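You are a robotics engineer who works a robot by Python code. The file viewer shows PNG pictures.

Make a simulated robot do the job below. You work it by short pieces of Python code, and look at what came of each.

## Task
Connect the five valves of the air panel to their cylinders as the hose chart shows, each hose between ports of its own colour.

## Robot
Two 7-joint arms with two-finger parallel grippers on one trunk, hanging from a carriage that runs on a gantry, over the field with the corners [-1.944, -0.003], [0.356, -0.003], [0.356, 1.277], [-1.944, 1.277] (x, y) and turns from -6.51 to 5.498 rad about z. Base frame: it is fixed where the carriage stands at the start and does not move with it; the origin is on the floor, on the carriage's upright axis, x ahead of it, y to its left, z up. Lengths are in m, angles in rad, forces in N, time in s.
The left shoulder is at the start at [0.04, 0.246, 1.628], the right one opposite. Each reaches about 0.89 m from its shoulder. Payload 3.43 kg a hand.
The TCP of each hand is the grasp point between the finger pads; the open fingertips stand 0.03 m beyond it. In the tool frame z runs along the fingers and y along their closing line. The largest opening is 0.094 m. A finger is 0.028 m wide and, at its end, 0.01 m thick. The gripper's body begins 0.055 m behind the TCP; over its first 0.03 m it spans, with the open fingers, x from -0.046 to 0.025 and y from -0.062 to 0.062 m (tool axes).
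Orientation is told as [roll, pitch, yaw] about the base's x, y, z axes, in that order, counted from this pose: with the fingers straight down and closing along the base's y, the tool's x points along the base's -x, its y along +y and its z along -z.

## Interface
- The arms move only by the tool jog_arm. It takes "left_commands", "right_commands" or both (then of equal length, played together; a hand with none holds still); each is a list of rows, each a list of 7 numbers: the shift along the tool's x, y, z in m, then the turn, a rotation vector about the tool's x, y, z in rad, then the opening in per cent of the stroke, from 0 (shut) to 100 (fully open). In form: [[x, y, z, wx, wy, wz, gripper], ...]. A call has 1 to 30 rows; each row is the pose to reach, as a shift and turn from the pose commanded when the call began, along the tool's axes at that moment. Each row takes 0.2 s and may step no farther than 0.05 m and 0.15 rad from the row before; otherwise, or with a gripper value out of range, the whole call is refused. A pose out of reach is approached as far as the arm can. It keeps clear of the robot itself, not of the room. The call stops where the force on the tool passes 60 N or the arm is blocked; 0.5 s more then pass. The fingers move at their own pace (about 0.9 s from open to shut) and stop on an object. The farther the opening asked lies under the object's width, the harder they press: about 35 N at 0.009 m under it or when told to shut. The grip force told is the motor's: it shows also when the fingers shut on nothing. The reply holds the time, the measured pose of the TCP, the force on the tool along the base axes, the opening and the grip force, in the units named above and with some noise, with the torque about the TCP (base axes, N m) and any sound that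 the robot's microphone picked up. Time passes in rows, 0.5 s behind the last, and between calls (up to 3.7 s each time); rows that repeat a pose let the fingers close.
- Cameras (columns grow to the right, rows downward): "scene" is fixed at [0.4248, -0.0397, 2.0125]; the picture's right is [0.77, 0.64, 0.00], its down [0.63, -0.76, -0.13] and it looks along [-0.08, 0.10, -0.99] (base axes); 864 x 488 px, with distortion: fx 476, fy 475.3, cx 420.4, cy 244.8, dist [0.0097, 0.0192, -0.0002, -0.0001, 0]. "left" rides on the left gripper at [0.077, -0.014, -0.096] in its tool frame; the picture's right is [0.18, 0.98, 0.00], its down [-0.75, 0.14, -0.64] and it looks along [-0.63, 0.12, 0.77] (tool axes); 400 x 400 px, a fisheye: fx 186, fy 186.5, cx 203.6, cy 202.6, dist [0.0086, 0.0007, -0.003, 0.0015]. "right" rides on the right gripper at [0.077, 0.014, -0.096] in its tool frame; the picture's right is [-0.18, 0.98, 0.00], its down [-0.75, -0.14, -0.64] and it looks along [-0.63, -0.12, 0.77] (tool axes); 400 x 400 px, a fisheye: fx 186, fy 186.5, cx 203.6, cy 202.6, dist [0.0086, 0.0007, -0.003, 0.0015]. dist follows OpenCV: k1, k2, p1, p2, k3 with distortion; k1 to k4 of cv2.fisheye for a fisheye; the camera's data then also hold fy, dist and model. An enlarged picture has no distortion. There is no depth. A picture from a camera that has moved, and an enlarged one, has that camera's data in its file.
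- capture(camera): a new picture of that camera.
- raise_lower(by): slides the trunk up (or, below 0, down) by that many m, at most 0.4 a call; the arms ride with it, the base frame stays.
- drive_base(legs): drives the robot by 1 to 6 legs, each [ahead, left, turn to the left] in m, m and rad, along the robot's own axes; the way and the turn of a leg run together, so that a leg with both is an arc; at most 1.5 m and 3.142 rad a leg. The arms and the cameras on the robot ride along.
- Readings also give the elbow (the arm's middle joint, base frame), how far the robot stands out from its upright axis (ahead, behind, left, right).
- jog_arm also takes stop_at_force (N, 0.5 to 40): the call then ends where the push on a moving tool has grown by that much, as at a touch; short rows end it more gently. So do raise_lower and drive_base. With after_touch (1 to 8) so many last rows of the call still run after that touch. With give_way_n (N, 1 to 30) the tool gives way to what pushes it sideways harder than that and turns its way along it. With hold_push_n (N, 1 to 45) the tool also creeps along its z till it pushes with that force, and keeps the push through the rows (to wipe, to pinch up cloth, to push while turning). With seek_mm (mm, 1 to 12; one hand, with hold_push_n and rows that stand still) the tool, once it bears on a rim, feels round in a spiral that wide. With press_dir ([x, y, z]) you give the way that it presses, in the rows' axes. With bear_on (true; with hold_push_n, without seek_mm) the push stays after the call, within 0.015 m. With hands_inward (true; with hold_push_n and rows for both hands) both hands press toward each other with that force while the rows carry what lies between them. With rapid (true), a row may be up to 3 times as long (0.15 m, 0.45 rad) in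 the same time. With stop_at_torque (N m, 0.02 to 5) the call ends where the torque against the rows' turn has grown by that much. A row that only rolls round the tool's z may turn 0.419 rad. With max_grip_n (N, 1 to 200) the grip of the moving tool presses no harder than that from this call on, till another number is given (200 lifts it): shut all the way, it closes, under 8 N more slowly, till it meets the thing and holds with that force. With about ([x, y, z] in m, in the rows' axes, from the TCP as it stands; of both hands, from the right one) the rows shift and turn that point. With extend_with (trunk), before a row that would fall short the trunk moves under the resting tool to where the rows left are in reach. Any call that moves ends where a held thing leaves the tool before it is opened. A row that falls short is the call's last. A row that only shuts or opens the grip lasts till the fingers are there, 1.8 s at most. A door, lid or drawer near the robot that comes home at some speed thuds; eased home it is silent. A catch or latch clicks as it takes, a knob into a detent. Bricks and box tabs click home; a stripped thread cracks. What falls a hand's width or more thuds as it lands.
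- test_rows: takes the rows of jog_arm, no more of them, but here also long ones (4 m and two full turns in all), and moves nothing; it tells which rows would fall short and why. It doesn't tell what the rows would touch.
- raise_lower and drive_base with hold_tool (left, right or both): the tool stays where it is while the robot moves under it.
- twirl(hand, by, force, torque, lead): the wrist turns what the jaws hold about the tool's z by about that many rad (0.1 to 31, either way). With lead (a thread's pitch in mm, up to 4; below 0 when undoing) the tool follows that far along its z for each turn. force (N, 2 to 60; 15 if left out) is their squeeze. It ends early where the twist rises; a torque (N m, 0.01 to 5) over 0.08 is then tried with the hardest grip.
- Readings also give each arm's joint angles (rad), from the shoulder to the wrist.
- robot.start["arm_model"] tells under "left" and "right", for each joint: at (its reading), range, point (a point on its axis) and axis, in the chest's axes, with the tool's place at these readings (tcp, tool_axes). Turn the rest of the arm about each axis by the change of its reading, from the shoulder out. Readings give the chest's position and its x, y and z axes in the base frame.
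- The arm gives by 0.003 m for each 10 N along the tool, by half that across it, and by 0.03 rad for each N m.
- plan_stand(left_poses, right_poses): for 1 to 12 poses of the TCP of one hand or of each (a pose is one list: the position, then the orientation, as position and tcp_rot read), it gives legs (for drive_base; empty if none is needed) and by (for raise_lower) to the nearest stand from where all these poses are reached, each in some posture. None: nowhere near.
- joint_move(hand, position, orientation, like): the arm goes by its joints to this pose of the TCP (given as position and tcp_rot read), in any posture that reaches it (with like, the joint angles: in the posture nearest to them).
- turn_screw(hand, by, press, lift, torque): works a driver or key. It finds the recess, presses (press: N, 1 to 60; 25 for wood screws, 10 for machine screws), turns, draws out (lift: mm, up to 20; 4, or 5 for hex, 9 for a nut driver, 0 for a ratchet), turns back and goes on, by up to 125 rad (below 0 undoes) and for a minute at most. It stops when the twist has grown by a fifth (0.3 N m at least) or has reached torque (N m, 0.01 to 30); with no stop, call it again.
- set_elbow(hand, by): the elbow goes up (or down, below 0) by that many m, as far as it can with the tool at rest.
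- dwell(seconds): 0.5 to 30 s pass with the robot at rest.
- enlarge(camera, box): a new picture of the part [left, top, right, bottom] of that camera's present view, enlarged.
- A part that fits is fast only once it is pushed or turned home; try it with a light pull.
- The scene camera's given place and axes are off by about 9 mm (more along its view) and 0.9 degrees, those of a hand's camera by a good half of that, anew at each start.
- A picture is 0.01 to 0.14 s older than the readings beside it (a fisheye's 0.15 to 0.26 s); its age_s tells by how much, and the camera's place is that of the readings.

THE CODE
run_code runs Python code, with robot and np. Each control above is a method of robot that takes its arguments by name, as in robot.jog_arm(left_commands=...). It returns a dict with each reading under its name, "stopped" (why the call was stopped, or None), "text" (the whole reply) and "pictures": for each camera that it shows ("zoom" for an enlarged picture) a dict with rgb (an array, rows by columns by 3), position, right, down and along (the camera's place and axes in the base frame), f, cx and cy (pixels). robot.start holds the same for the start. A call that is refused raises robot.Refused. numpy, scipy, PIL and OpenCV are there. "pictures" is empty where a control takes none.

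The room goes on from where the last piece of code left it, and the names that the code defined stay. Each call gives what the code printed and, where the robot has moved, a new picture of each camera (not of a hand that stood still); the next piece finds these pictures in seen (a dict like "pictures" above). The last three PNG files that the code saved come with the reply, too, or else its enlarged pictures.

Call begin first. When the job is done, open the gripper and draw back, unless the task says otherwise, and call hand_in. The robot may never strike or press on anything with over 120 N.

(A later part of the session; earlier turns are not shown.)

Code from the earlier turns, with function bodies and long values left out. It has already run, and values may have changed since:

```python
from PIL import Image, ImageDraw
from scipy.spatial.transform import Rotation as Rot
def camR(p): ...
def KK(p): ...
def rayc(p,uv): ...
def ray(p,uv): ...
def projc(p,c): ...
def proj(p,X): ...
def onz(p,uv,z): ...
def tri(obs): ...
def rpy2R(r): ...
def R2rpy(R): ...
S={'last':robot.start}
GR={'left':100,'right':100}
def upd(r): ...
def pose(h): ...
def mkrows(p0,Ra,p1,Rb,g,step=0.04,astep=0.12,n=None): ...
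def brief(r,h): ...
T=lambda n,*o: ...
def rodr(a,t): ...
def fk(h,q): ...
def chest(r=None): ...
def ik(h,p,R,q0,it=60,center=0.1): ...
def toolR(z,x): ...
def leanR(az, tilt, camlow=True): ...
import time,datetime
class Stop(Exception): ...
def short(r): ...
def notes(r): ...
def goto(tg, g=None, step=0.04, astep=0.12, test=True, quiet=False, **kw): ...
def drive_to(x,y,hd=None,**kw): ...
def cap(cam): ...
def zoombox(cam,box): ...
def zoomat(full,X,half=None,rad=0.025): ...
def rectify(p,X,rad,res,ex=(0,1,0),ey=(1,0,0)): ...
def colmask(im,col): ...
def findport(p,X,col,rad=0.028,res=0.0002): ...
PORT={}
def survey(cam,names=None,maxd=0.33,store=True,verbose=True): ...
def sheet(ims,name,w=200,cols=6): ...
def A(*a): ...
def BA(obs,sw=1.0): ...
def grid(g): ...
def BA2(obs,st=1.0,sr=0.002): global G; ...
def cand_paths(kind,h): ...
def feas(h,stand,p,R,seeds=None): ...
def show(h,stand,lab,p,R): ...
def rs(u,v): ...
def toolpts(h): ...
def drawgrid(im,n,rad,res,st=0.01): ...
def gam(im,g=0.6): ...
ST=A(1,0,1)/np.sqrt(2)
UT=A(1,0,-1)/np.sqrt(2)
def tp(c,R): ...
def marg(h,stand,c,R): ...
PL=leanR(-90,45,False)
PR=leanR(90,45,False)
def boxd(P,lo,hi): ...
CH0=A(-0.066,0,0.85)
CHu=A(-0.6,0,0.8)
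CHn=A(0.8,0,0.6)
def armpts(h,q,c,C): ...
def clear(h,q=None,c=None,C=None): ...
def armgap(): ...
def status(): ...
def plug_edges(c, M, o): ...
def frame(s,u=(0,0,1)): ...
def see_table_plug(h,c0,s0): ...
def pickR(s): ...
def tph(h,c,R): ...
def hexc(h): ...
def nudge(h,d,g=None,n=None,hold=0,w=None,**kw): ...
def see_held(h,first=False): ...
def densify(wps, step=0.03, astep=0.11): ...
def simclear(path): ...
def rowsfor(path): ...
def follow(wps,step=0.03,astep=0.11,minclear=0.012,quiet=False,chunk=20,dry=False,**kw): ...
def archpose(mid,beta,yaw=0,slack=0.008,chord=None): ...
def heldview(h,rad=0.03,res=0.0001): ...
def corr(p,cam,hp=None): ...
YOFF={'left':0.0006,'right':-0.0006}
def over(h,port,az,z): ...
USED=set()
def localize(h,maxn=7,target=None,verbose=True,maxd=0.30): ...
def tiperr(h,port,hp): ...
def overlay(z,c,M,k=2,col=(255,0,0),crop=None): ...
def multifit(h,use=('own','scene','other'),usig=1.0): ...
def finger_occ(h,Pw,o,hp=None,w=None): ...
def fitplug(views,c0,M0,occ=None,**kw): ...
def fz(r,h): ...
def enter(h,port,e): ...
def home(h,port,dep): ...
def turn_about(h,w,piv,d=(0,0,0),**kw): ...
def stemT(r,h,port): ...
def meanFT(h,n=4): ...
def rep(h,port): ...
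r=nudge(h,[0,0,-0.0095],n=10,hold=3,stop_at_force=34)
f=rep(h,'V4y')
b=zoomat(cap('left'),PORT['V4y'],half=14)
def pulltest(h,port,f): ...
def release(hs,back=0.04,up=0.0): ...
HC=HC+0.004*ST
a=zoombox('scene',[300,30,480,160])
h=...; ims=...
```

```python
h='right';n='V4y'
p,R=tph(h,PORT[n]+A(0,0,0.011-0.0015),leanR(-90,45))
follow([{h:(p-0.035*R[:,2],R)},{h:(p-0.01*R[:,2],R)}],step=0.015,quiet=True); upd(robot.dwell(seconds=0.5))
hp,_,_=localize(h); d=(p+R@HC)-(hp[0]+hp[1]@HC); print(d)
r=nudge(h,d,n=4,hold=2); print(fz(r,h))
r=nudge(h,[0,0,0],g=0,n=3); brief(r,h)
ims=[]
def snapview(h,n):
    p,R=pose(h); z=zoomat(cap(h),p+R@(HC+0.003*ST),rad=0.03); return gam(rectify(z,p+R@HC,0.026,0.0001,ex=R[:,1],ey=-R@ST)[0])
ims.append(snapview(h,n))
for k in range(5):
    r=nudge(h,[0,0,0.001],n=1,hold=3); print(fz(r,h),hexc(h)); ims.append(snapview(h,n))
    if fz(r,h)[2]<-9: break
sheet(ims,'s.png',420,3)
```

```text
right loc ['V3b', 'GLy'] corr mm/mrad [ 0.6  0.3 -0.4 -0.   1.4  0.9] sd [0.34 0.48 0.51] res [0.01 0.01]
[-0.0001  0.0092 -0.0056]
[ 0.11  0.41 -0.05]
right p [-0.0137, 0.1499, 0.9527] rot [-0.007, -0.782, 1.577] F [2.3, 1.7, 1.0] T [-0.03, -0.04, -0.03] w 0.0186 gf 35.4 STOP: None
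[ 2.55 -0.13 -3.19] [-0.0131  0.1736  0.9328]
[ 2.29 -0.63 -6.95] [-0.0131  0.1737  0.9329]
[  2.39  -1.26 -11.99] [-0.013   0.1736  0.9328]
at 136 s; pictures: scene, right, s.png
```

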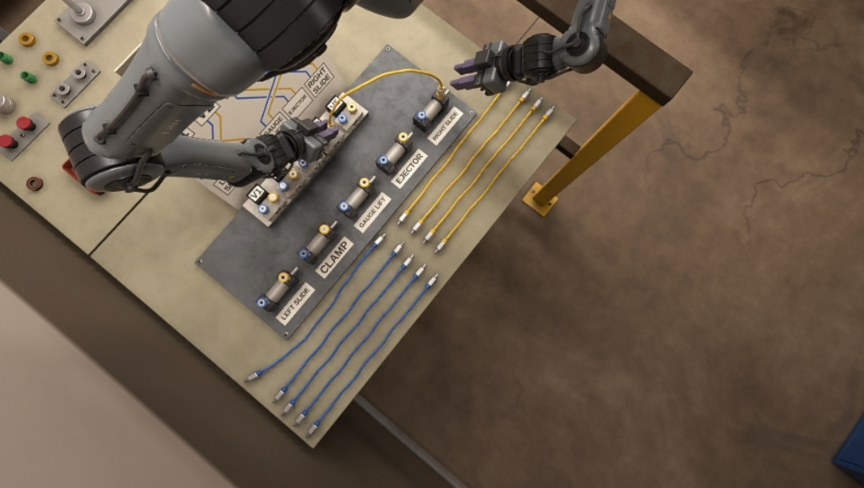

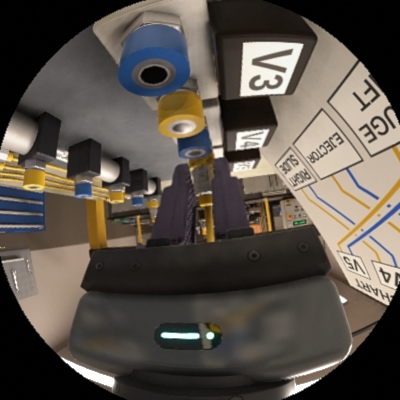

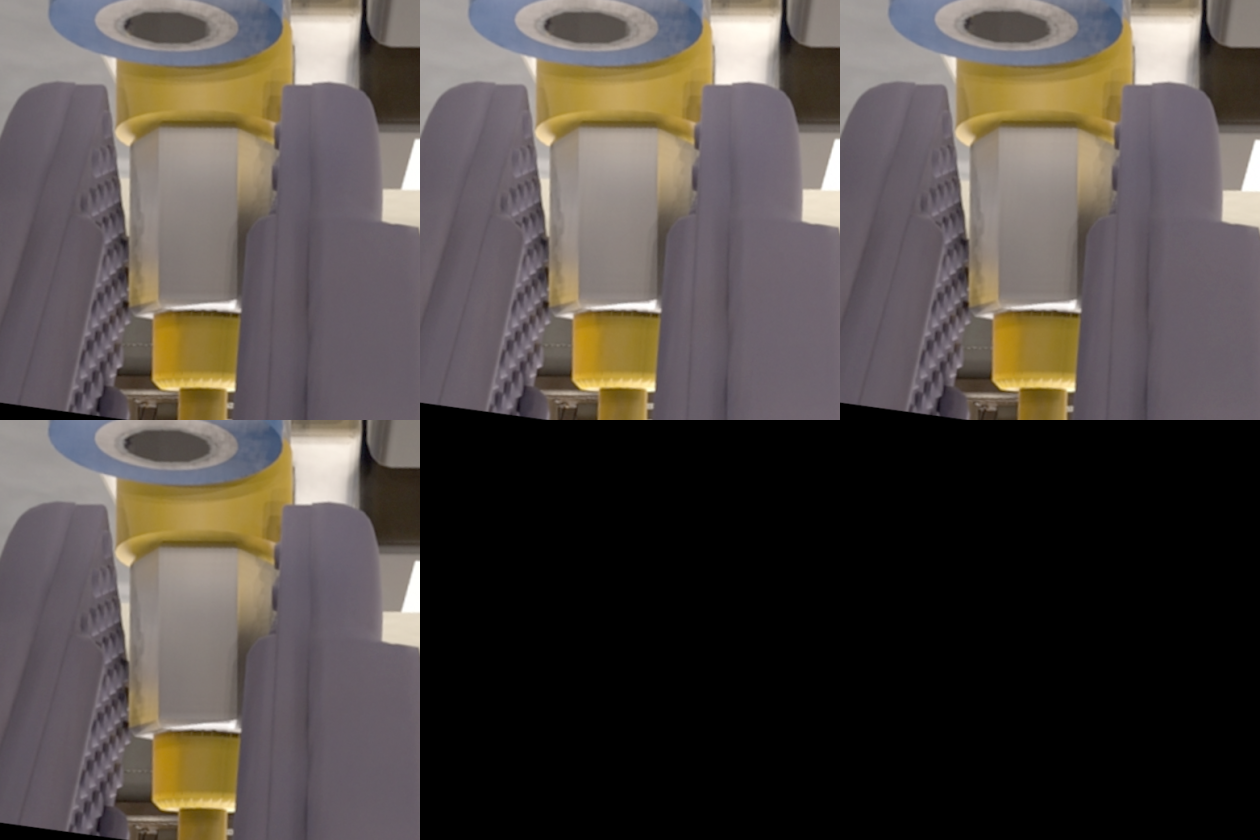

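```python
r=nudge(h,[0,0,-0.003],n=2,hold=1)
r=nudge(h,[0,0,0],g=26,n=2); r=nudge(h,[0.0005,0,0.003],n=2,hold=1)
r=nudge(h,[0,0,0],g=0,n=3); brief(r,h)
ims=[snapview(h,n)]
for k in range(7):
    r=nudge(h,[0,0,0.001],n=1,hold=3); print(fz(r,h),hexc(h),r['right_grip_width']); ims.append(snapview(h,n))
    if fz(r,h)[2]<-9: break
sheet(ims,'s.png',350,4)
```

```text
right p [-0.0139, 0.1494, 0.9567] rot [-0.009, -0.779, 1.577] F [0.4, -0.4, -0.7] T [-0.02, 0.0, -0.02] w 0.0171 gf 34.9 STOP: None
[ 1.06 -1.19  0.08] [-0.0132  0.1731  0.9367] 0.0171
[ 0.93 -1.68 -4.32] [-0.0131  0.1732  0.9367] 0.0171
[ 0.58 -2.42 -7.68] [-0.013   0.1727  0.936 ] 0.0171
[ 0.99 -1.   -8.49] [-0.0116  0.172   0.937 ] 0.0171
[  0.61  -2.27 -12.43] [-0.0121  0.1725  0.9392] 0.0171
at 145 s; pictures: scene, right, s.png
```

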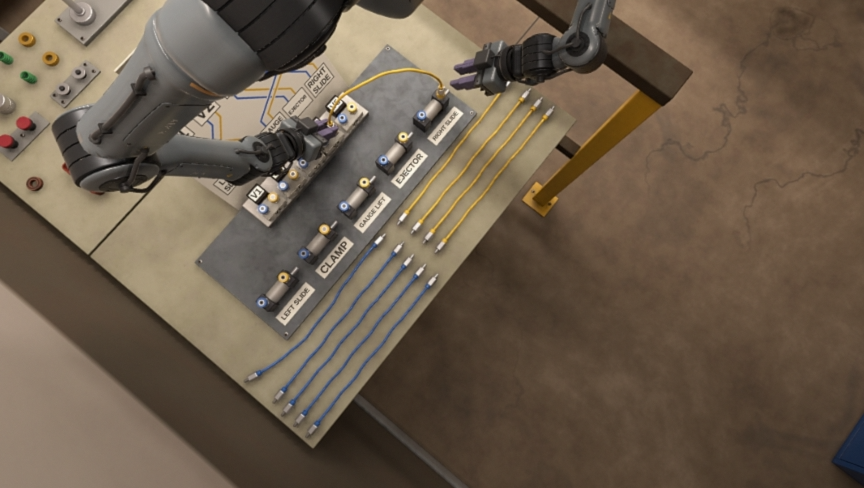

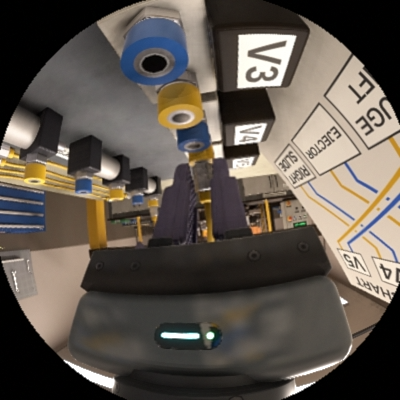

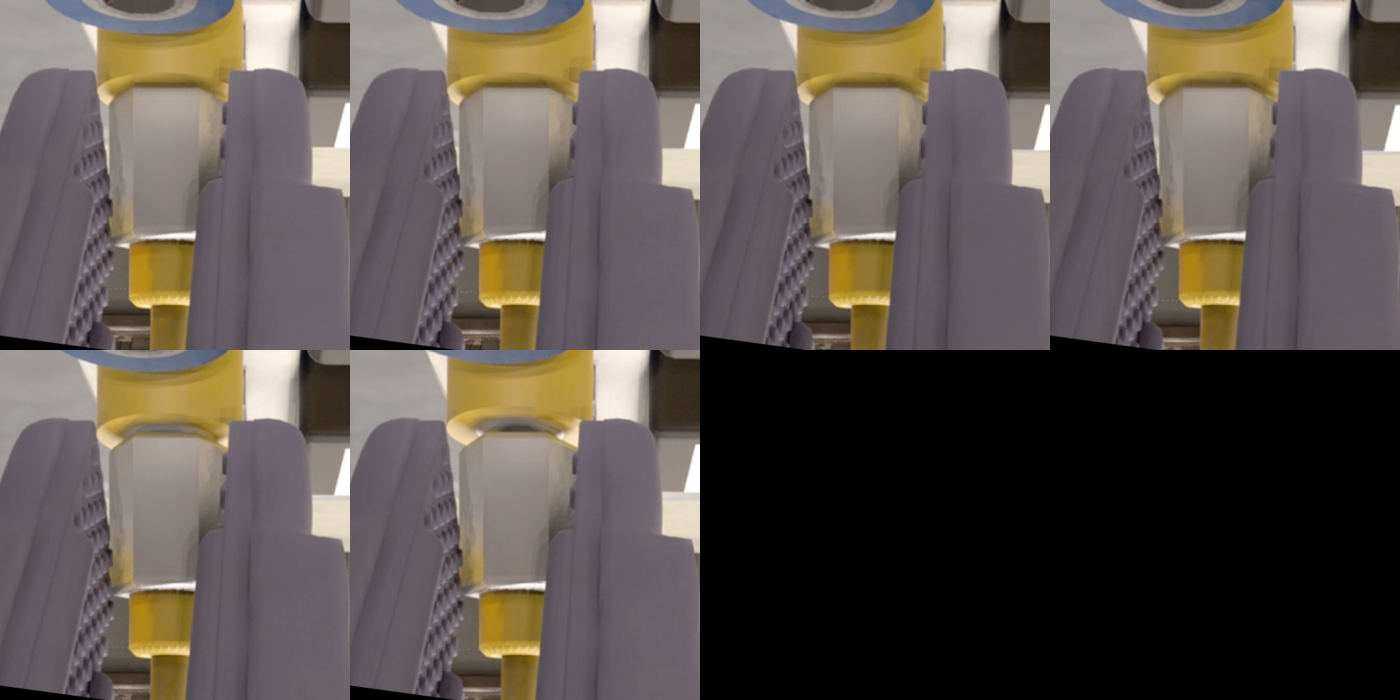

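```python
ims=[snapview(h,n)]
for k in range(2):
    r=upd(robot.dwell(seconds=1.5)); print(fz(r,h),hexc(h),notes(r)); ims.append(snapview(h,n))
for k in range(5):
    r=nudge(h,[0,0,-0.001],n=1,hold=3); print(fz(r,h),hexc(h),r['right_grip_width']); ims.append(snapview(h,n))
sheet([i[40:300] for i in ims],'s.png',400,4)
```

```text
[  0.91  -2.29 -12.6 ] [-0.0121  0.1725  0.9392] []
[  0.68  -2.54 -11.95] [-0.0121  0.1725  0.9393] []
[ 2.13 -2.13 -8.76] [-0.0121  0.1724  0.9393] 0.0171
[ 1.74 -1.52 -4.4 ] [-0.0121  0.1724  0.9392] 0.0171
[ 1.92 -2.45 -1.04] [-0.012   0.1723  0.9392] 0.0171
[ 2.08 -2.88  1.55] [-0.0121  0.1723  0.9392] 0.0171
[ 2.1  -3.69  7.29] [-0.0122  0.1724  0.9393] 0.0171
at 152 s; pictures: scene, s.png
```

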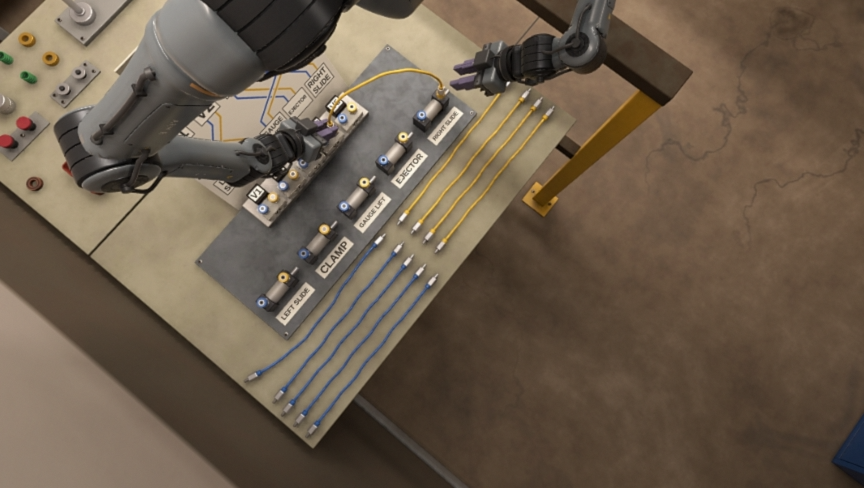

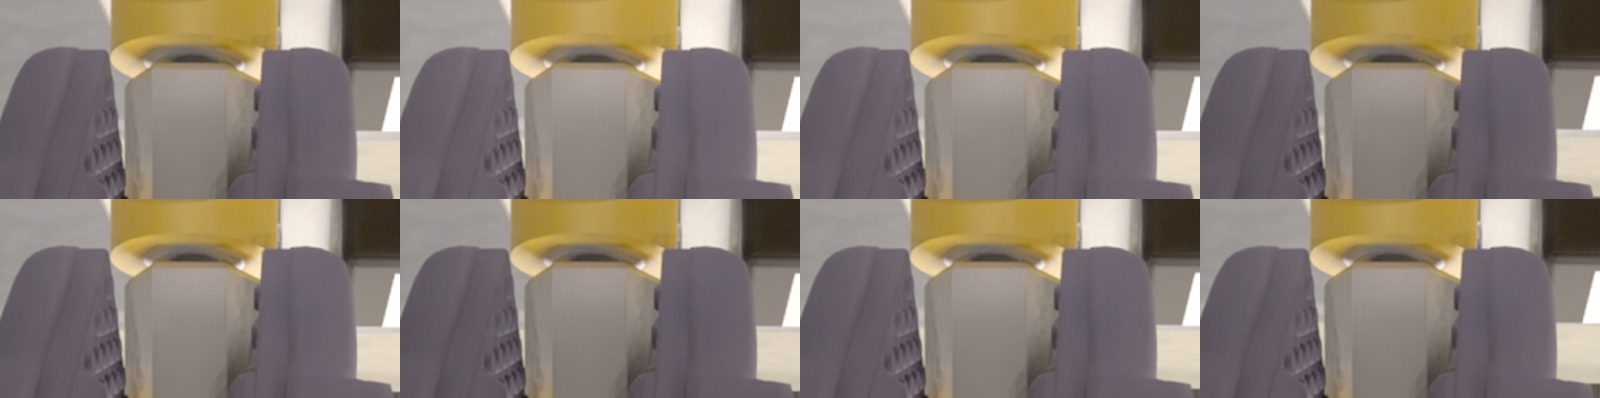

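```python
ims=[]
for k in range(8):
    r=nudge(h,[0,0,-0.001],n=1,hold=3); print(fz(r,h),hexc(h),stemT(r,h,n)); ims.append(snapview(h,n))
    if fz(r,h)[2]>24: break
sheet([i[40:300] for i in ims],'s.png',400,4)
```

```text
[ 1.98 -2.96  9.61] [-0.0121  0.1722  0.9373] [ 0.004   0.0134 -0.0204]
[ 2.83 -3.68 12.01] [-0.0121  0.1727  0.937 ] [ 0.028   0.0382 -0.0103]
[ 2.53 -3.51 11.64] [-0.0122  0.1727  0.937 ] [0.0403 0.0065 0.0225]
[ 2.38 -3.33 12.69] [-0.0118  0.1728  0.9374] [ 0.0514  0.0276 -0.0428]
[ 2.65 -3.13 12.89] [-0.0115  0.1726  0.9362] [ 0.0228 -0.009   0.023 ]
[ 2.97 -3.26 15.52] [-0.0114  0.1725  0.9362] [0.0338 0.0132 0.0209]
[ 3.49 -3.58 18.09] [-0.0113  0.1726  0.9361] [0.0642 0.0322 0.0032]
[ 3.89 -3.42 18.86] [-0.0118  0.173   0.934 ] [0.0782 0.0761 0.0329]
at 159 s; pictures: scene, right, s.png
```

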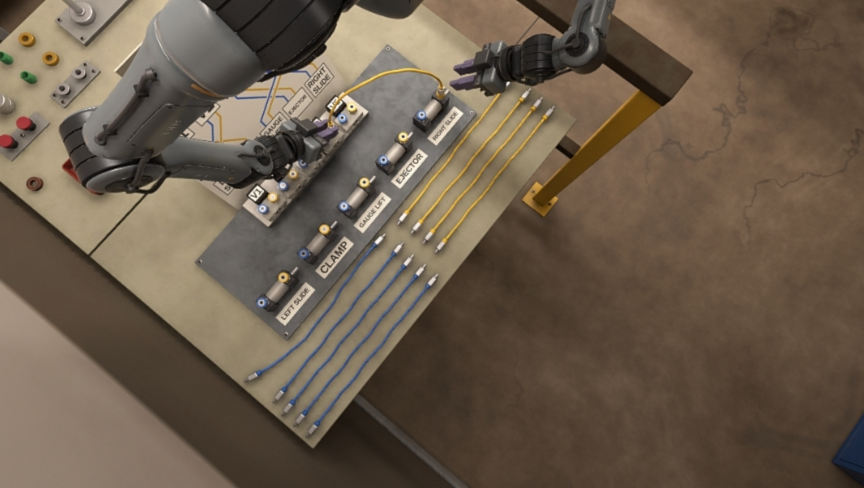

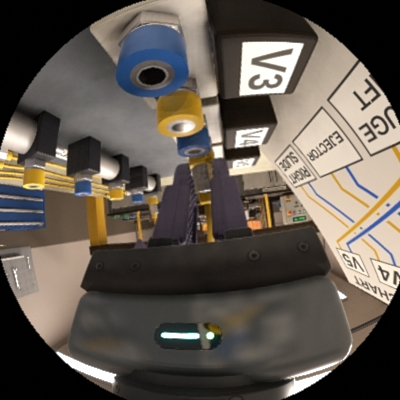

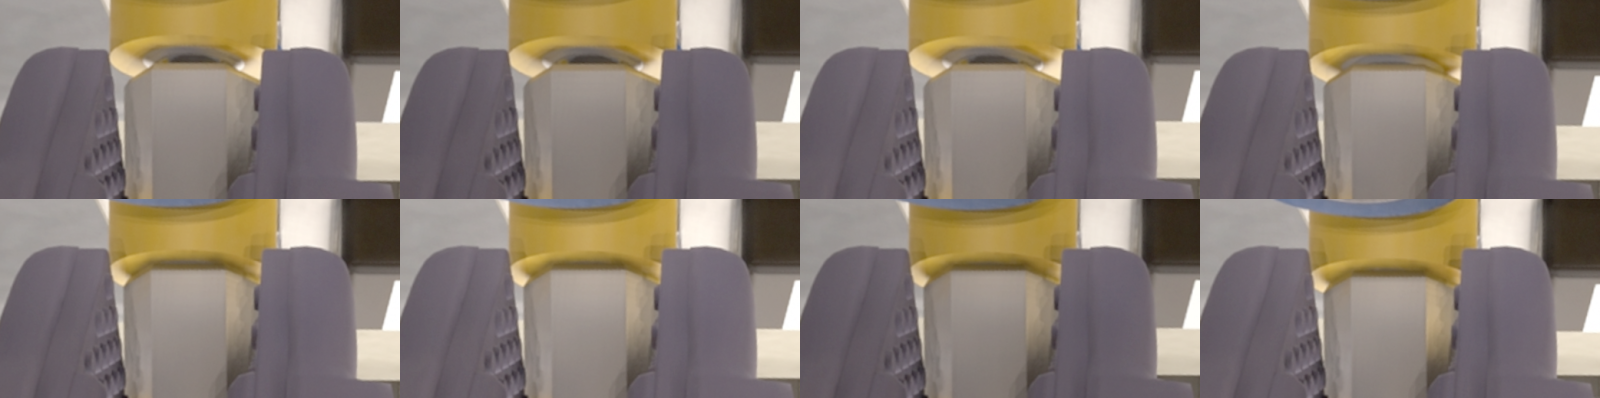

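```python
r=nudge(h,[0,0,0.005],n=3,hold=2); print(fz(r,h)); USED.add('V4y')
release(['right'])
h='left';n='RSy'
p,R=tph(h,PORT[n]+A(0,0,0.011+0.0005),leanR(25,45))
follow([{h:(p-0.035*R[:,2],R)},{h:(p-0.015*R[:,2],R)}],step=0.015,quiet=True); upd(robot.dwell(seconds=0.5))
hp,_,_=localize(h); d=(p+R@HC)-(hp[0]+hp[1]@HC); print(d)
r=nudge(h,d,n=4,hold=2); print(fz(r,h))
r=nudge(h,[0,0,0],g=0,n=3); brief(r,h)
ims=[snapview(h,n)]
for k in range(7):
    r=nudge(h,[0,0,-0.0012],n=1,hold=3); print(fz(r,h),hexc(h),stemT(r,h,n)); ims.append(snapview(h,n))
    if fz(r,h)[2]>17: break
sheet([i[40:300] for i in ims],'s.png',400,4)
```

```text
[ 1.45 -1.07  2.99]
[0.0269] []
left loc ['RSb', 'EJy'] corr mm/mrad [ 1.   0.6 -1.2 -0.1 -0.3  3.4] sd [0.8  0.68 0.37] res [0.03 0.03]
[-0.0091 -0.0032 -0.009 ]
[ 0.48 -0.32 -0.28]
left p [0.1548, 0.4206, 0.9562] rot [0.003, -0.786, -2.705] F [0.4, -0.5, 0.4] T [-0.03, 0.02, -0.03] w 0.0168 gf 35.4 STOP: None
[ 0.92 -1.26  3.09] [0.1337 0.41   0.9364] [ 0.013   0.0357 -0.0487]
[ 1.3  -0.83  6.52] [0.1337 0.41   0.9364] [-0.0236  0.0228 -0.0236]
[ 1.12 -0.64  9.59] [0.1337 0.4101 0.9364] [0.0057 0.0263 0.0526]
[ 0.84 -0.84 12.89] [0.1328 0.4087 0.9364] [0.0248 0.0319 0.0231]
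[ 1.15 -0.77 15.55] [0.133  0.4086 0.9362] [0.038  0.0724 0.0114]
[ 0.42  0.74 18.24] [0.1332 0.4083 0.936 ] [-0.0455  0.031  -0.0078]
at 173 s; pictures: scene, right, left, s.png
```

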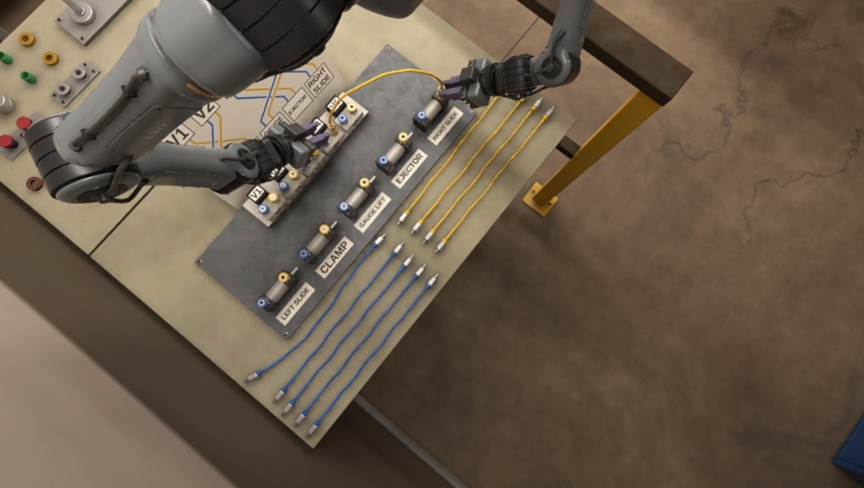

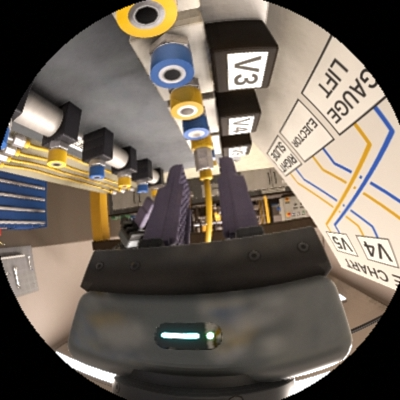

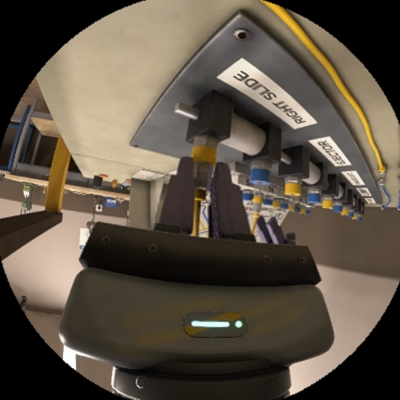

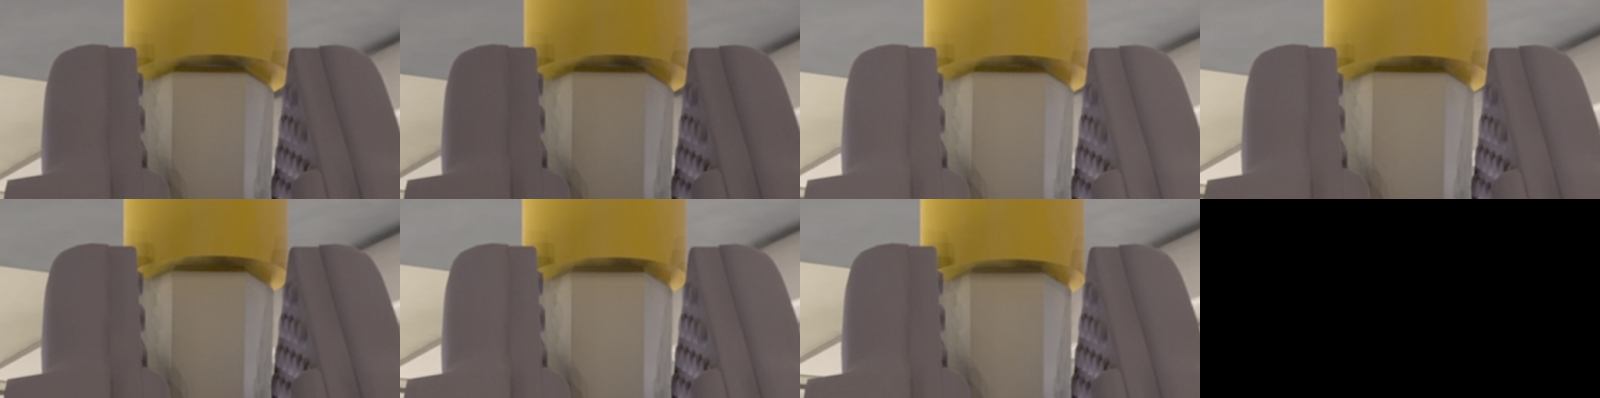

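```python
ims=[ims[-1]]
for k in range(3):
    r=nudge(h,[0,0,-0.001],n=1,hold=3); print(fz(r,h),hexc(h),stemT(r,h,n)); ims.append(snapview(h,n))
f=fz(r,h); r=nudge(h,[0,0,(f[2]-2)/3200],n=4,hold=2); print(fz(r,h)); ims.append(snapview(h,n))
release(['left']); upd(robot.dwell(seconds=0.5))
ims2=[gam(zoomat(cap(h_),PORT[n_]+A(0,0,0.004),rad=0.025)['rgb']) for h_,n_ in(('left','RSy'),('right','V4y'),('right','RSy'),('left','V4y'))]
sheet([i[40:300] for i in ims],'s.png',400,3); sheet(ims2,'t.png',400,4)
```

```text
[ 1.05  0.08 18.51] [0.1334 0.409  0.9351] [-0.0156  0.0533 -0.0194]
[ 1.06  0.26 18.84] [0.133  0.4085 0.9341] [-0.0176  0.0828  0.0149]
[ 0.87  0.21 19.18] [0.1329 0.4098 0.9339] [0.0025 0.0605 0.0046]
[ 0.85 -1.77  5.59]
[0.027] []
at 181 s; pictures: scene, left, s.png, t.png
```

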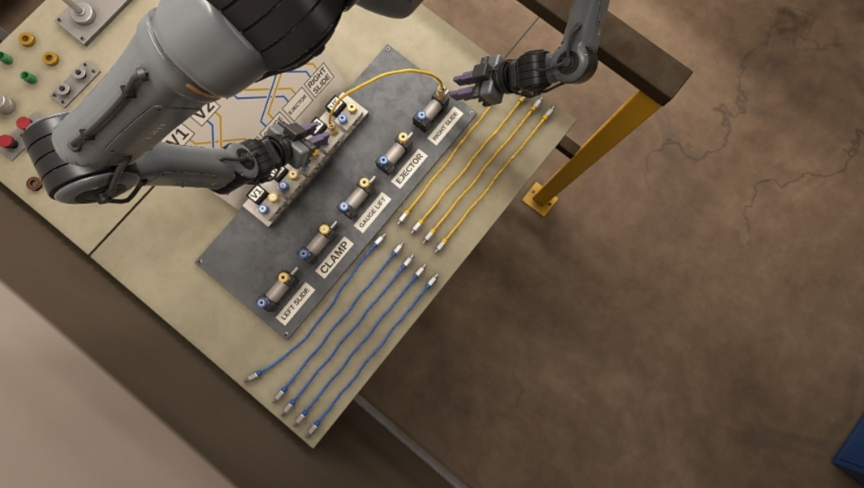

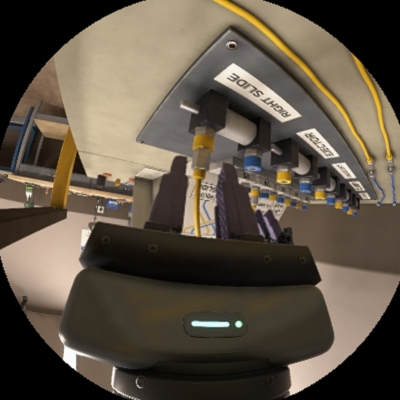

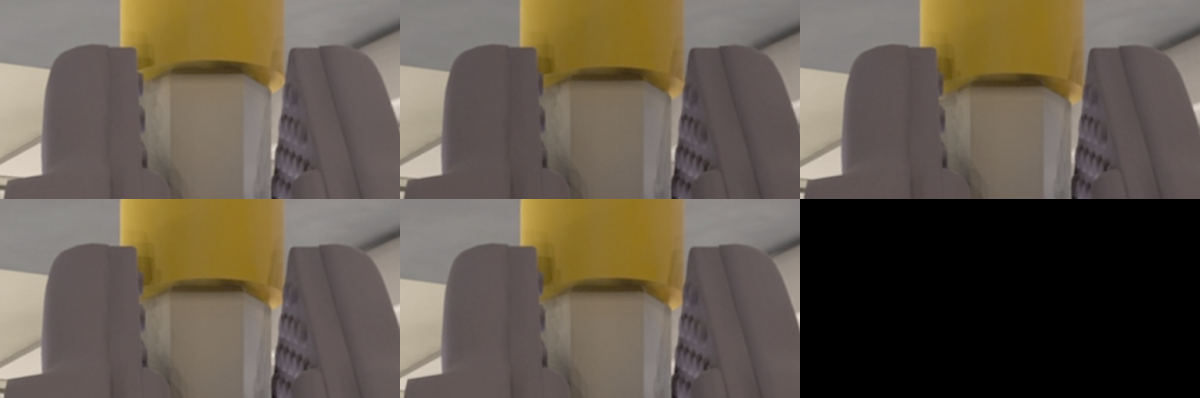

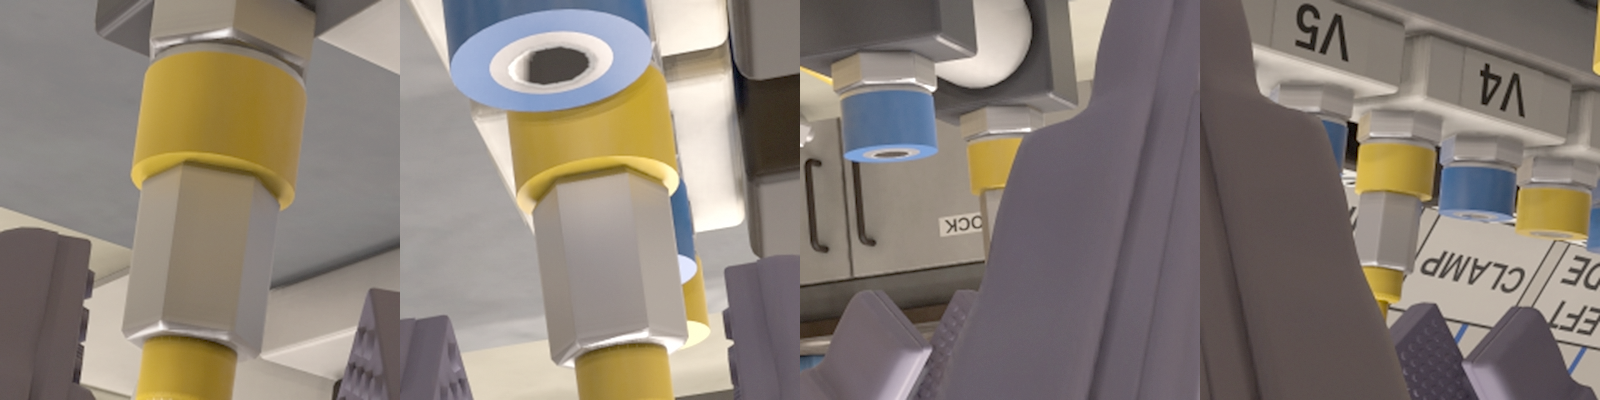

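```python
sc=cap('scene')
print('skirting',onz(sc,(360,400),0.05),onz(sc,(462,486),0.05))
for uv in((0,305),(230,486)):
    o,d=ray(sc,uv); t=(onz(sc,(360,400),0.05)[1]-o[1])/d[1]; print('light wall edge',o+t*d)
BLUE=[]
for x,y,s in[(0.4025,-0.402,(0,-1)),(0.3645,-0.402,(0,-1)),(0.3265,-0.402,(0,-1)),(0.290,-0.393,(0,-1)),(0.212,-0.404,(-0.45,-0.9))]:
    c0=A(x,y,0.858); z=zoomat(sc,c0,half=41); c,M,q,im=fitplug([z],c0,frame((*s,0)),sig=(6,0.1,6,1,8,1),wins=(5,3,2,1.2,0.8,0.8)); print(c,M[:,0],round(q,2)); BLUE.append([(c,M[:,0])])
for k,(x,y,s) in enumerate([(0.4025,0.040,(0,1)),(0.3645,0.040,(0,1)),(0.3265,0.040,(0,1)),(0.288,0.050,(0,1)),(0.237,0.038,(0,1))]):
    c0=A(x,y,0.858); z=zoomat(sc,c0,half=41); c,M,q,im=fitplug([z],c0,frame((*s,0)),sig=(6,0.1,6,1,8,1),wins=(5,3,2,1.2,0.8,0.8)); print(c,M[:,0],round(q,2)); BLUE[k].append((c,M[:,0]))
YEL=[]
for x,x2,y2 in[(0.3645,0.3645,0.565),(0.3265,0.3265,0.565),(0.2885,0.2885,0.565),(0.246,0.233,0.563)]:
    row=[]
    for c0,s in((A(x,0.122,0.858),(0,-1)),(A(x2,y2,0.858),(0,1))):
        z=zoomat(sc,c0,half=41); c,M,q,im=fitplug([z],c0,frame((*s,0)),sig=(6,0.1,6,1,8,1),wins=(5,3,2,1.2,0.8,0.8)); print(c,M[:,0],round(q,2)); row.append((c,M[:,0]))
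    YEL.append(row)
follow([{h:(pose(h)[0]+A(0,0,0.04),pose(h)[1]) for h in('left','right')},
        {'left':over('left',A(0.30,0.42),60,1.05),'right':over('right',A(0.12,0.08),-90,1.05)},
        archpose(A(0.38,0.27,1.04),45,chord=0.36)]); status()
```

```text
skirting [ 0.46   -0.4556  0.05  ] [ 0.9754 -0.4533  0.05  ]
light wall edge [-0.115  -0.4556  1.2207]
light wall edge [ 0.3603 -0.4556  1.1754]
[ 0.4012 -0.4018  0.858 ] [-0.0021 -1.     -0.0035] 0.41
[ 0.3633 -0.4016  0.858 ] [-0.0052 -1.      0.0029] 0.49
[ 0.3253 -0.4015  0.858 ] [-0.0035 -1.      0.0005] 0.48
[ 0.2906 -0.3921  0.858 ] [ 0.008  -1.     -0.0015] 0.46
[ 0.2141 -0.4001  0.858 ] [-0.3643 -0.922   0.1314] 0.5
[0.402  0.0399 0.858 ] [-0.0072  0.999   0.0436] 0.44
[0.3641 0.04   0.858 ] [-0.0025  0.9988  0.0488] 0.53
[0.3262 0.0401 0.858 ] [0.0029 0.9991 0.0433] 0.56
[0.2874 0.0496 0.858 ] [-0.0132  0.9994  0.0316] 0.52
[0.2381 0.0363 0.858 ] [0.0661 0.9973 0.0312] 0.56
[0.3642 0.1217 0.858 ] [-0.0032 -1.     -0.0082] 0.57
[0.3651 0.5629 0.858 ] [ 0.0018  0.9999 -0.0119] 0.53
[0.3263 0.1218 0.858 ] [-0.0025 -0.9999 -0.0114] 0.58
[0.3272 0.563  0.858 ] [ 0.0025  1.     -0.0072] 0.58
[0.2883 0.1219 0.858 ] [-0.0047 -0.9998 -0.0188] 0.58
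[0.2894 0.5632 0.858 ] [-0.011  0.984 -0.178] 0.27
[0.2473 0.1187 0.858 ] [ 0.0283 -0.9995 -0.0172] 0.57
[0.2335 0.5586 0.858 ] [-0.0795  0.9968  0.0005] 0.15
rows 17 clear {'left': array([0.022, 0.328]), 'right': array([0.47 , 0.108])}
left p [0.3789, 0.4541, 1.0692] rot [-0.005, -0.006, -1.571] F [0.4, -0.3, 0.7] T [-0.01, 0.0, -0.01] w 0.027 gf 0.0 STOP: None
right p [0.3767, 0.0866, 1.069] rot [0.006, -0.003, 1.568] F [-0.2, -0.1, 0.2] T [0.01, -0.02, -0.01] w 0.0269 gf 0.0 STOP: None
left q [0.48, 0.51, -1.215, 1.754, -1.4, -0.93, 0.97] elbow [0.2894, 0.732, 1.3579] clear rail/chart 0.067 0.498
right q [0.051, 0.796, -0.661, 1.871, -1.292, -0.897, 0.471] elbow [0.1795, -0.1288, 1.3819] clear rail/chart 0.471 0.458
arm gap 0.259 t 185.6
at 186 s; pictures: scene, right, left, 702_zoom.png, 703_zoom.png, 704_zoom.png
```

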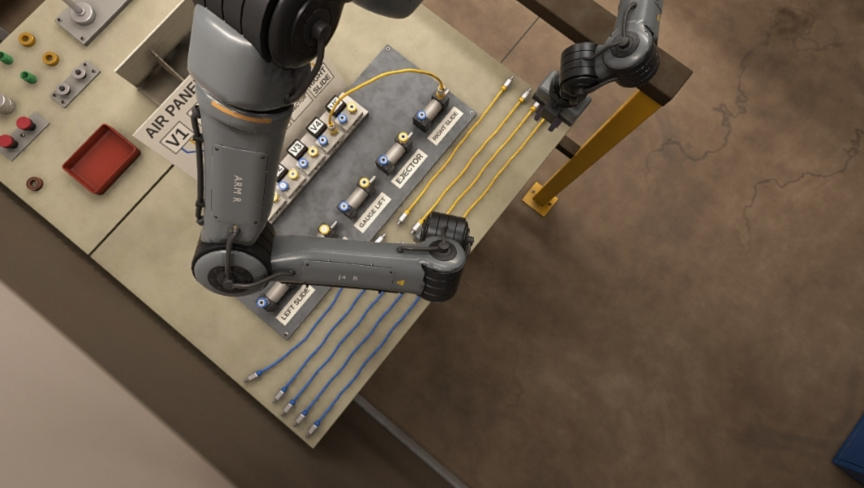

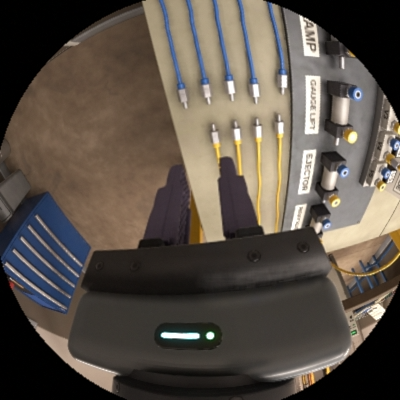

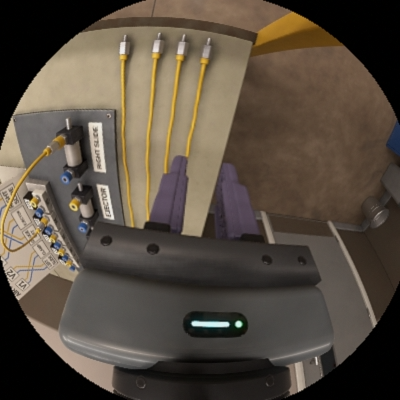

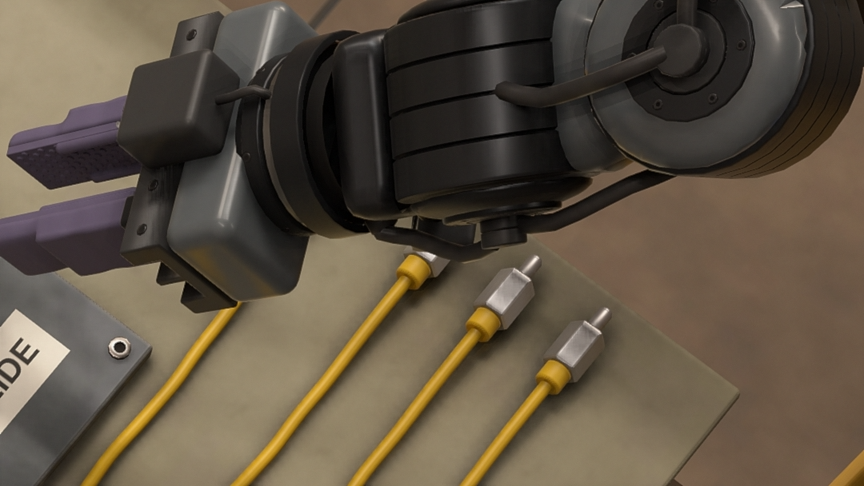

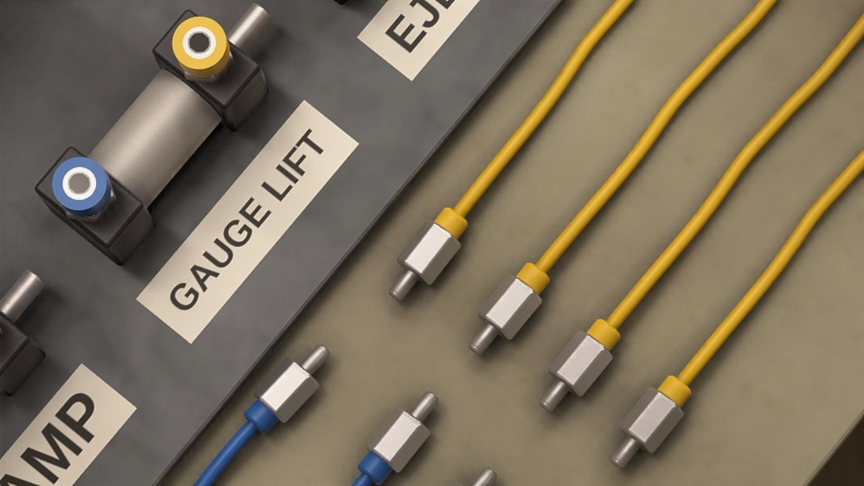

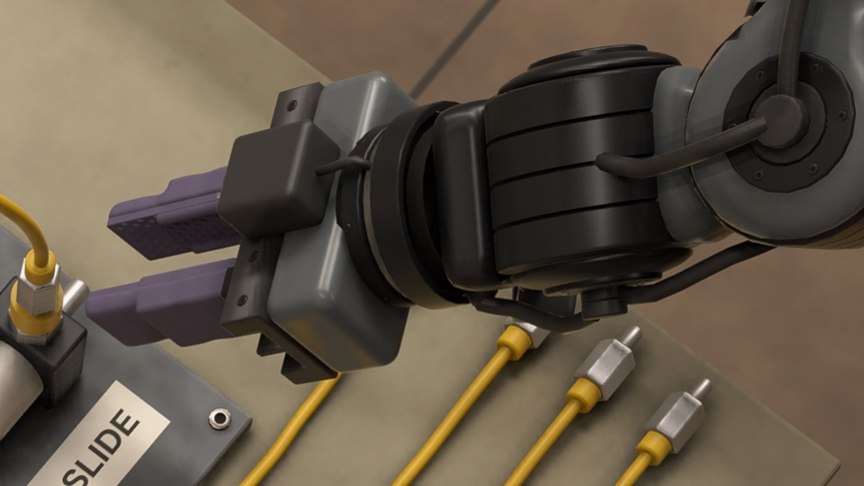

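```python
pr0=robot.start['pictures']['right']; pl0=robot.start['pictures']['left']
for uv in((157,70),(170,130),(178,155)): print('right cam skirting',[onz(pr0,uv,z)[:2] for z in(0.0,0.05,0.1)])
for uv in((93,70),(95,140)): print('left cam skirting',[onz(pl0,uv,z)[:2] for z in(0.0,0.05,0.1)])
print('scene',[onz(sc,(410,443),z)[:2] for z in(0.0,0.05,0.1)])
Image.fromarray(gam(pr0['rgb'])).resize((900,900),Image.BICUBIC).save('a.png')
a=zoombox('scene',[0,220,476,488]); Image.fromarray(gam(a['rgb'],0.6)).save('b.png')
```

```text
right cam skirting [array([ 0.434 , -0.4592]), array([ 0.4373, -0.448 ]), array([ 0.4406, -0.4368])]
right cam skirting [array([ 0.8657, -0.4802]), array([ 0.852 , -0.4681]), array([ 0.8382, -0.4561])]
right cam skirting [array([ 1.0696, -0.4735]), array([ 1.0479, -0.4617]), array([ 1.0261, -0.4499])]
left cam skirting [array([ 0.4735, -0.4828]), array([ 0.4726, -0.4526]), array([ 0.4718, -0.4225])]
left cam skirting [array([ 1.0107, -0.4811]), array([ 0.9883, -0.451 ]), array([ 0.9659, -0.4209])]
scene [array([ 0.7256, -0.4678]), array([ 0.7181, -0.4571]), array([ 0.7107, -0.4465])]
at 186 s; pictures: a.png, b.png
```

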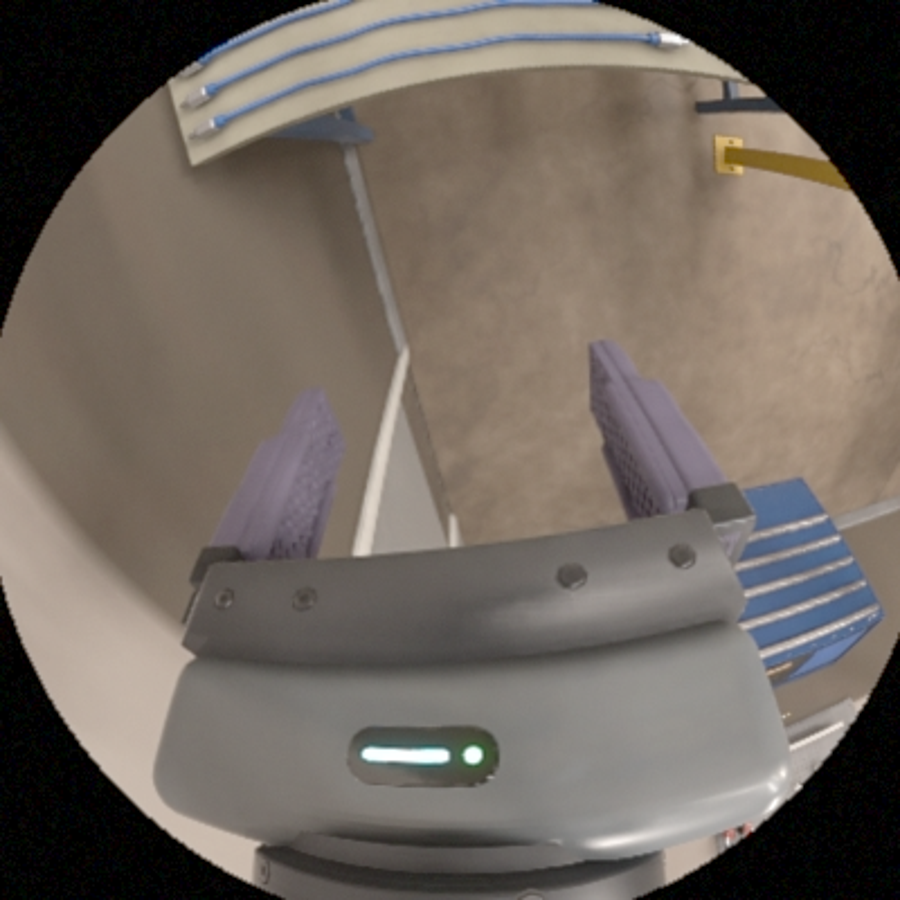

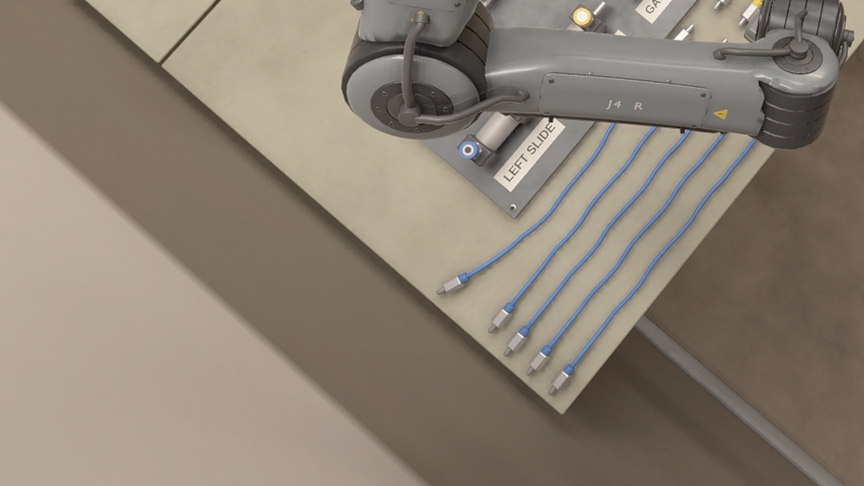

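```python
def clear(h,q=None,c=None,C=None):
    if q is None: q=S['last'][h+'_joint angles']
    if c is None: c,C=chest()
    P,r=armpts(h,q,c,C)
    rail=min((boxd(P,(-2,0.61,0.98),(0.56,0.72,1.10))-r).min(),(boxd(P,(0.49,0.62,0),(0.56,0.71,1.1))-r).min())
    Q=np.c_[(P-CH0)@CHn,P[:,1],(P-CH0)@CHu]; ch=(boxd(Q,(-0.02,-0.16,0),(0,0.33,0.33))-r).min()
    return round(float(rail),3),round(float(ch),3),round(float((P[:,1]-r).min()+0.455),3)
def simclear(path):
    c,C=chest(); res={}
    for h in path[0]:
        q=np.array(S['last'][h+'_joint angles']); m=[9,9,9]
        for d in path:
            q,e,_=ik(h,C.T@(d[h][0]-c),C.T@d[h][1],q,it=12); m=np.minimum(m,clear(h,q,c,C))
        res[h]=m; S['pred'+h]=q
    return res
def stC(st): return A(st[0],st[1],1.628),Rot.from_euler('z',st[2]).as_matrix()
def track(h,q,seq,n=6):
    # seq: list of (stand,(p,R)); returns q list, min margin, min clearances
    m=9;cl=[9,9,9];qs=[];p0,R0_,_,_=fk(h,q)
    for st,(p,R) in seq:
        c,C=stC(st);p1=C.T@(p-c);R1=C.T@R;w=Rot.from_matrix(R0_.T@R1).as_rotvec();k=max(2,int(max(np.linalg.norm(p1-p0)/0.05,np.linalg.norm(w)/0.2)))
        for t in np.linspace(0,1,k+1)[1:]:
            q,e,mm=ik(h,p0+(p1-p0)*t,R0_@Rot.from_rotvec(w*t).as_matrix(),q,it=14)
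            m=min(m,mm if e<0.002 else -1,2*(q[3]-0.25),1.85-abs(q[5]))
        cl=np.minimum(cl,clear(h,q,c,C)); qs.append(q);p0,R0_=p1,R1
    return qs,round(float(m),2),cl
t0=time.time()
q0={h:np.array(S['last'][h+'_joint angles']) for h in GR}
for hd in(-0.45,-0.6,-0.8,-1.0):
  for x in(0.15,0.22,0.3):
    for y in (0.0,):
      st=(x,y,hd);out=[]
      for hx in(0.4,0.25):
        for h,yy,Rr in(('left',0.04,PL),('right',-0.402,PR)):
            qs,m,cl=track(h,q0[h],[(st,tph(h,A(hx,yy,0.93),Rr)),(st,tph(h,A(hx,yy,0.858),Rr))]); c,C=stC(st); el=(c+C@fk(h,qs[0])[2][3]); out.append((m,round(float(el[1]),2)))
      print(st,out)
print(time.time()-t0)
```

```text
(0.15, 0.0, -0.45) [(-1.0, 0.01), (0.2, -0.38), (-1.0, 0.02), (0.28, -0.44)]
(0.22, 0.0, -0.45) [(-1.0, 0.02), (0.24, -0.41), (-1.0, 0.03), (0.33, -0.46)]
(0.3, 0.0, -0.45) [(-1.0, 0.02), (0.28, -0.44), (-1.0, 0.05), (0.33, -0.47)]
(0.15, 0.0, -0.6) [(-1.0, 0.0), (-1.0, -0.36), (-1.0, -0.0), (0.3, -0.42)]
(0.22, 0.0, -0.6) [(-1.0, -0.0), (0.25, -0.39), (-1.0, 0.0), (0.35, -0.44)]
(0.3, 0.0, -0.6) [(-1.0, -0.0), (0.3, -0.42), (-1.0, 0.03), (0.35, -0.46)]
(0.15, 0.0, -0.8) [(-1.0, -0.02), (-1.0, -0.31), (0.03, -0.03), (0.28, -0.4)]
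(0.22, 0.0, -0.8) [(-1.0, -0.03), (0.24, -0.36), (-0.1, -0.03), (0.31, -0.42)]
(0.3, 0.0, -0.8) [(0.03, -0.03), (0.28, -0.4), (-1.0, -0.0), (0.27, -0.44)]
(0.15, 0.0, -1.0) [(0.13, -0.05), (-1.0, -0.24), (-1.0, -0.06), (0.27, -0.36)]
(0.22, 0.0, -1.0) [(0.12, -0.06), (-1.0, -0.32), (0.07, -0.06), (0.3, -0.39)]
(0.3, 0.0, -1.0) [(-1.0, -0.06), (0.27, -0.36), (-1.0, -0.04), (0.23, -0.4)]
1.2066566944122314
at 186 s; pictures: none, as the robot has not moved
```

```python
HV=A(0,0,0.0235)
def tpv(h,c,R): return (np.array(c)-R@(HV+A(0,YOFF[h],0)),R)
st0=(0.1,0.345,0)
for x in(0.1,0.14,0.18):
  for y in(0.03,0.08):
    st=(x,y,0); out=[]
    for hx in(0.4,0.25):
        qs,m,cl=track('left',q0['left'],[(st,tpv('left',A(hx,0.04,0.93),leanR(90,0))),(st,tpv('left',A(hx,0.04,0.858),leanR(90,0))),((x,0.24,0),tpv('left',A(hx,0.46,0.858),leanR(90,0)))]); out.append((m,qs[1].round(2)))
    print(st,out)
for az in(180,210):
  qs,m,cl=track('right',q0['right'],[(st0,(A(0.46,0.345-0.24,1.08),leanR(az,0)))]); print(qs,m,clear('right',qs[0],*stC((0.14,0.05,0))))
```

```text
(0.1, 0.03, 0) [(0.26, array([ 0.48,  0.04, -1.49,  0.79, -0.64, -0.69,  0.34])), (0.27, array([ 0.31,  0.19, -1.66,  1.16, -0.47, -0.89,  0.47]))]
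(0.1, 0.08, 0) [(0.25, array([ 0.47, -0.14, -1.45,  0.58, -0.59, -0.68,  0.27])), (0.23, array([ 0.32,  0.04, -1.67,  1.01, -0.5 , -0.88,  0.5 ]))]
(0.14, 0.03, 0) [(0.26, array([ 0.43,  0.09, -1.53,  0.93, -0.61, -0.75,  0.4 ])), (0.24, array([ 0.28,  0.2 , -1.73,  1.2 , -0.41, -0.92,  0.49]))]
(0.14, 0.08, 0) [(0.25, array([ 0.43, -0.06, -1.52,  0.75, -0.59, -0.74,  0.37])), (0.21, array([ 0.27,  0.05, -1.73,  1.06, -0.44, -0.92,  0.52]))]
(0.18, 0.03, 0) [(0.27, array([ 0.39,  0.14, -1.57,  1.03, -0.57, -0.81,  0.44])), (0.22, array([ 0.24,  0.21, -1.79,  1.23, -0.33, -0.95,  0.49]))]
(0.18, 0.08, 0) [(0.25, array([ 0.38, -0.01, -1.57,  0.87, -0.57, -0.8 ,  0.43])), (0.21, array([ 0.23,  0.06, -1.79,  1.09, -0.37, -0.95,  0.53]))]
[array([ 0.7145,  0.8115, -1.3438,  1.7111, -1.1844, -0.6053,  2.2793])] 0.22 (0.747, 0.553, -0.026)
[array([ 0.7116,  0.8111, -1.3397,  1.7109, -1.186 , -0.6068,  1.7545])] 0.21 (0.747, 0.565, -0.026)
at 186 s; pictures: none, as the robot has not moved
```

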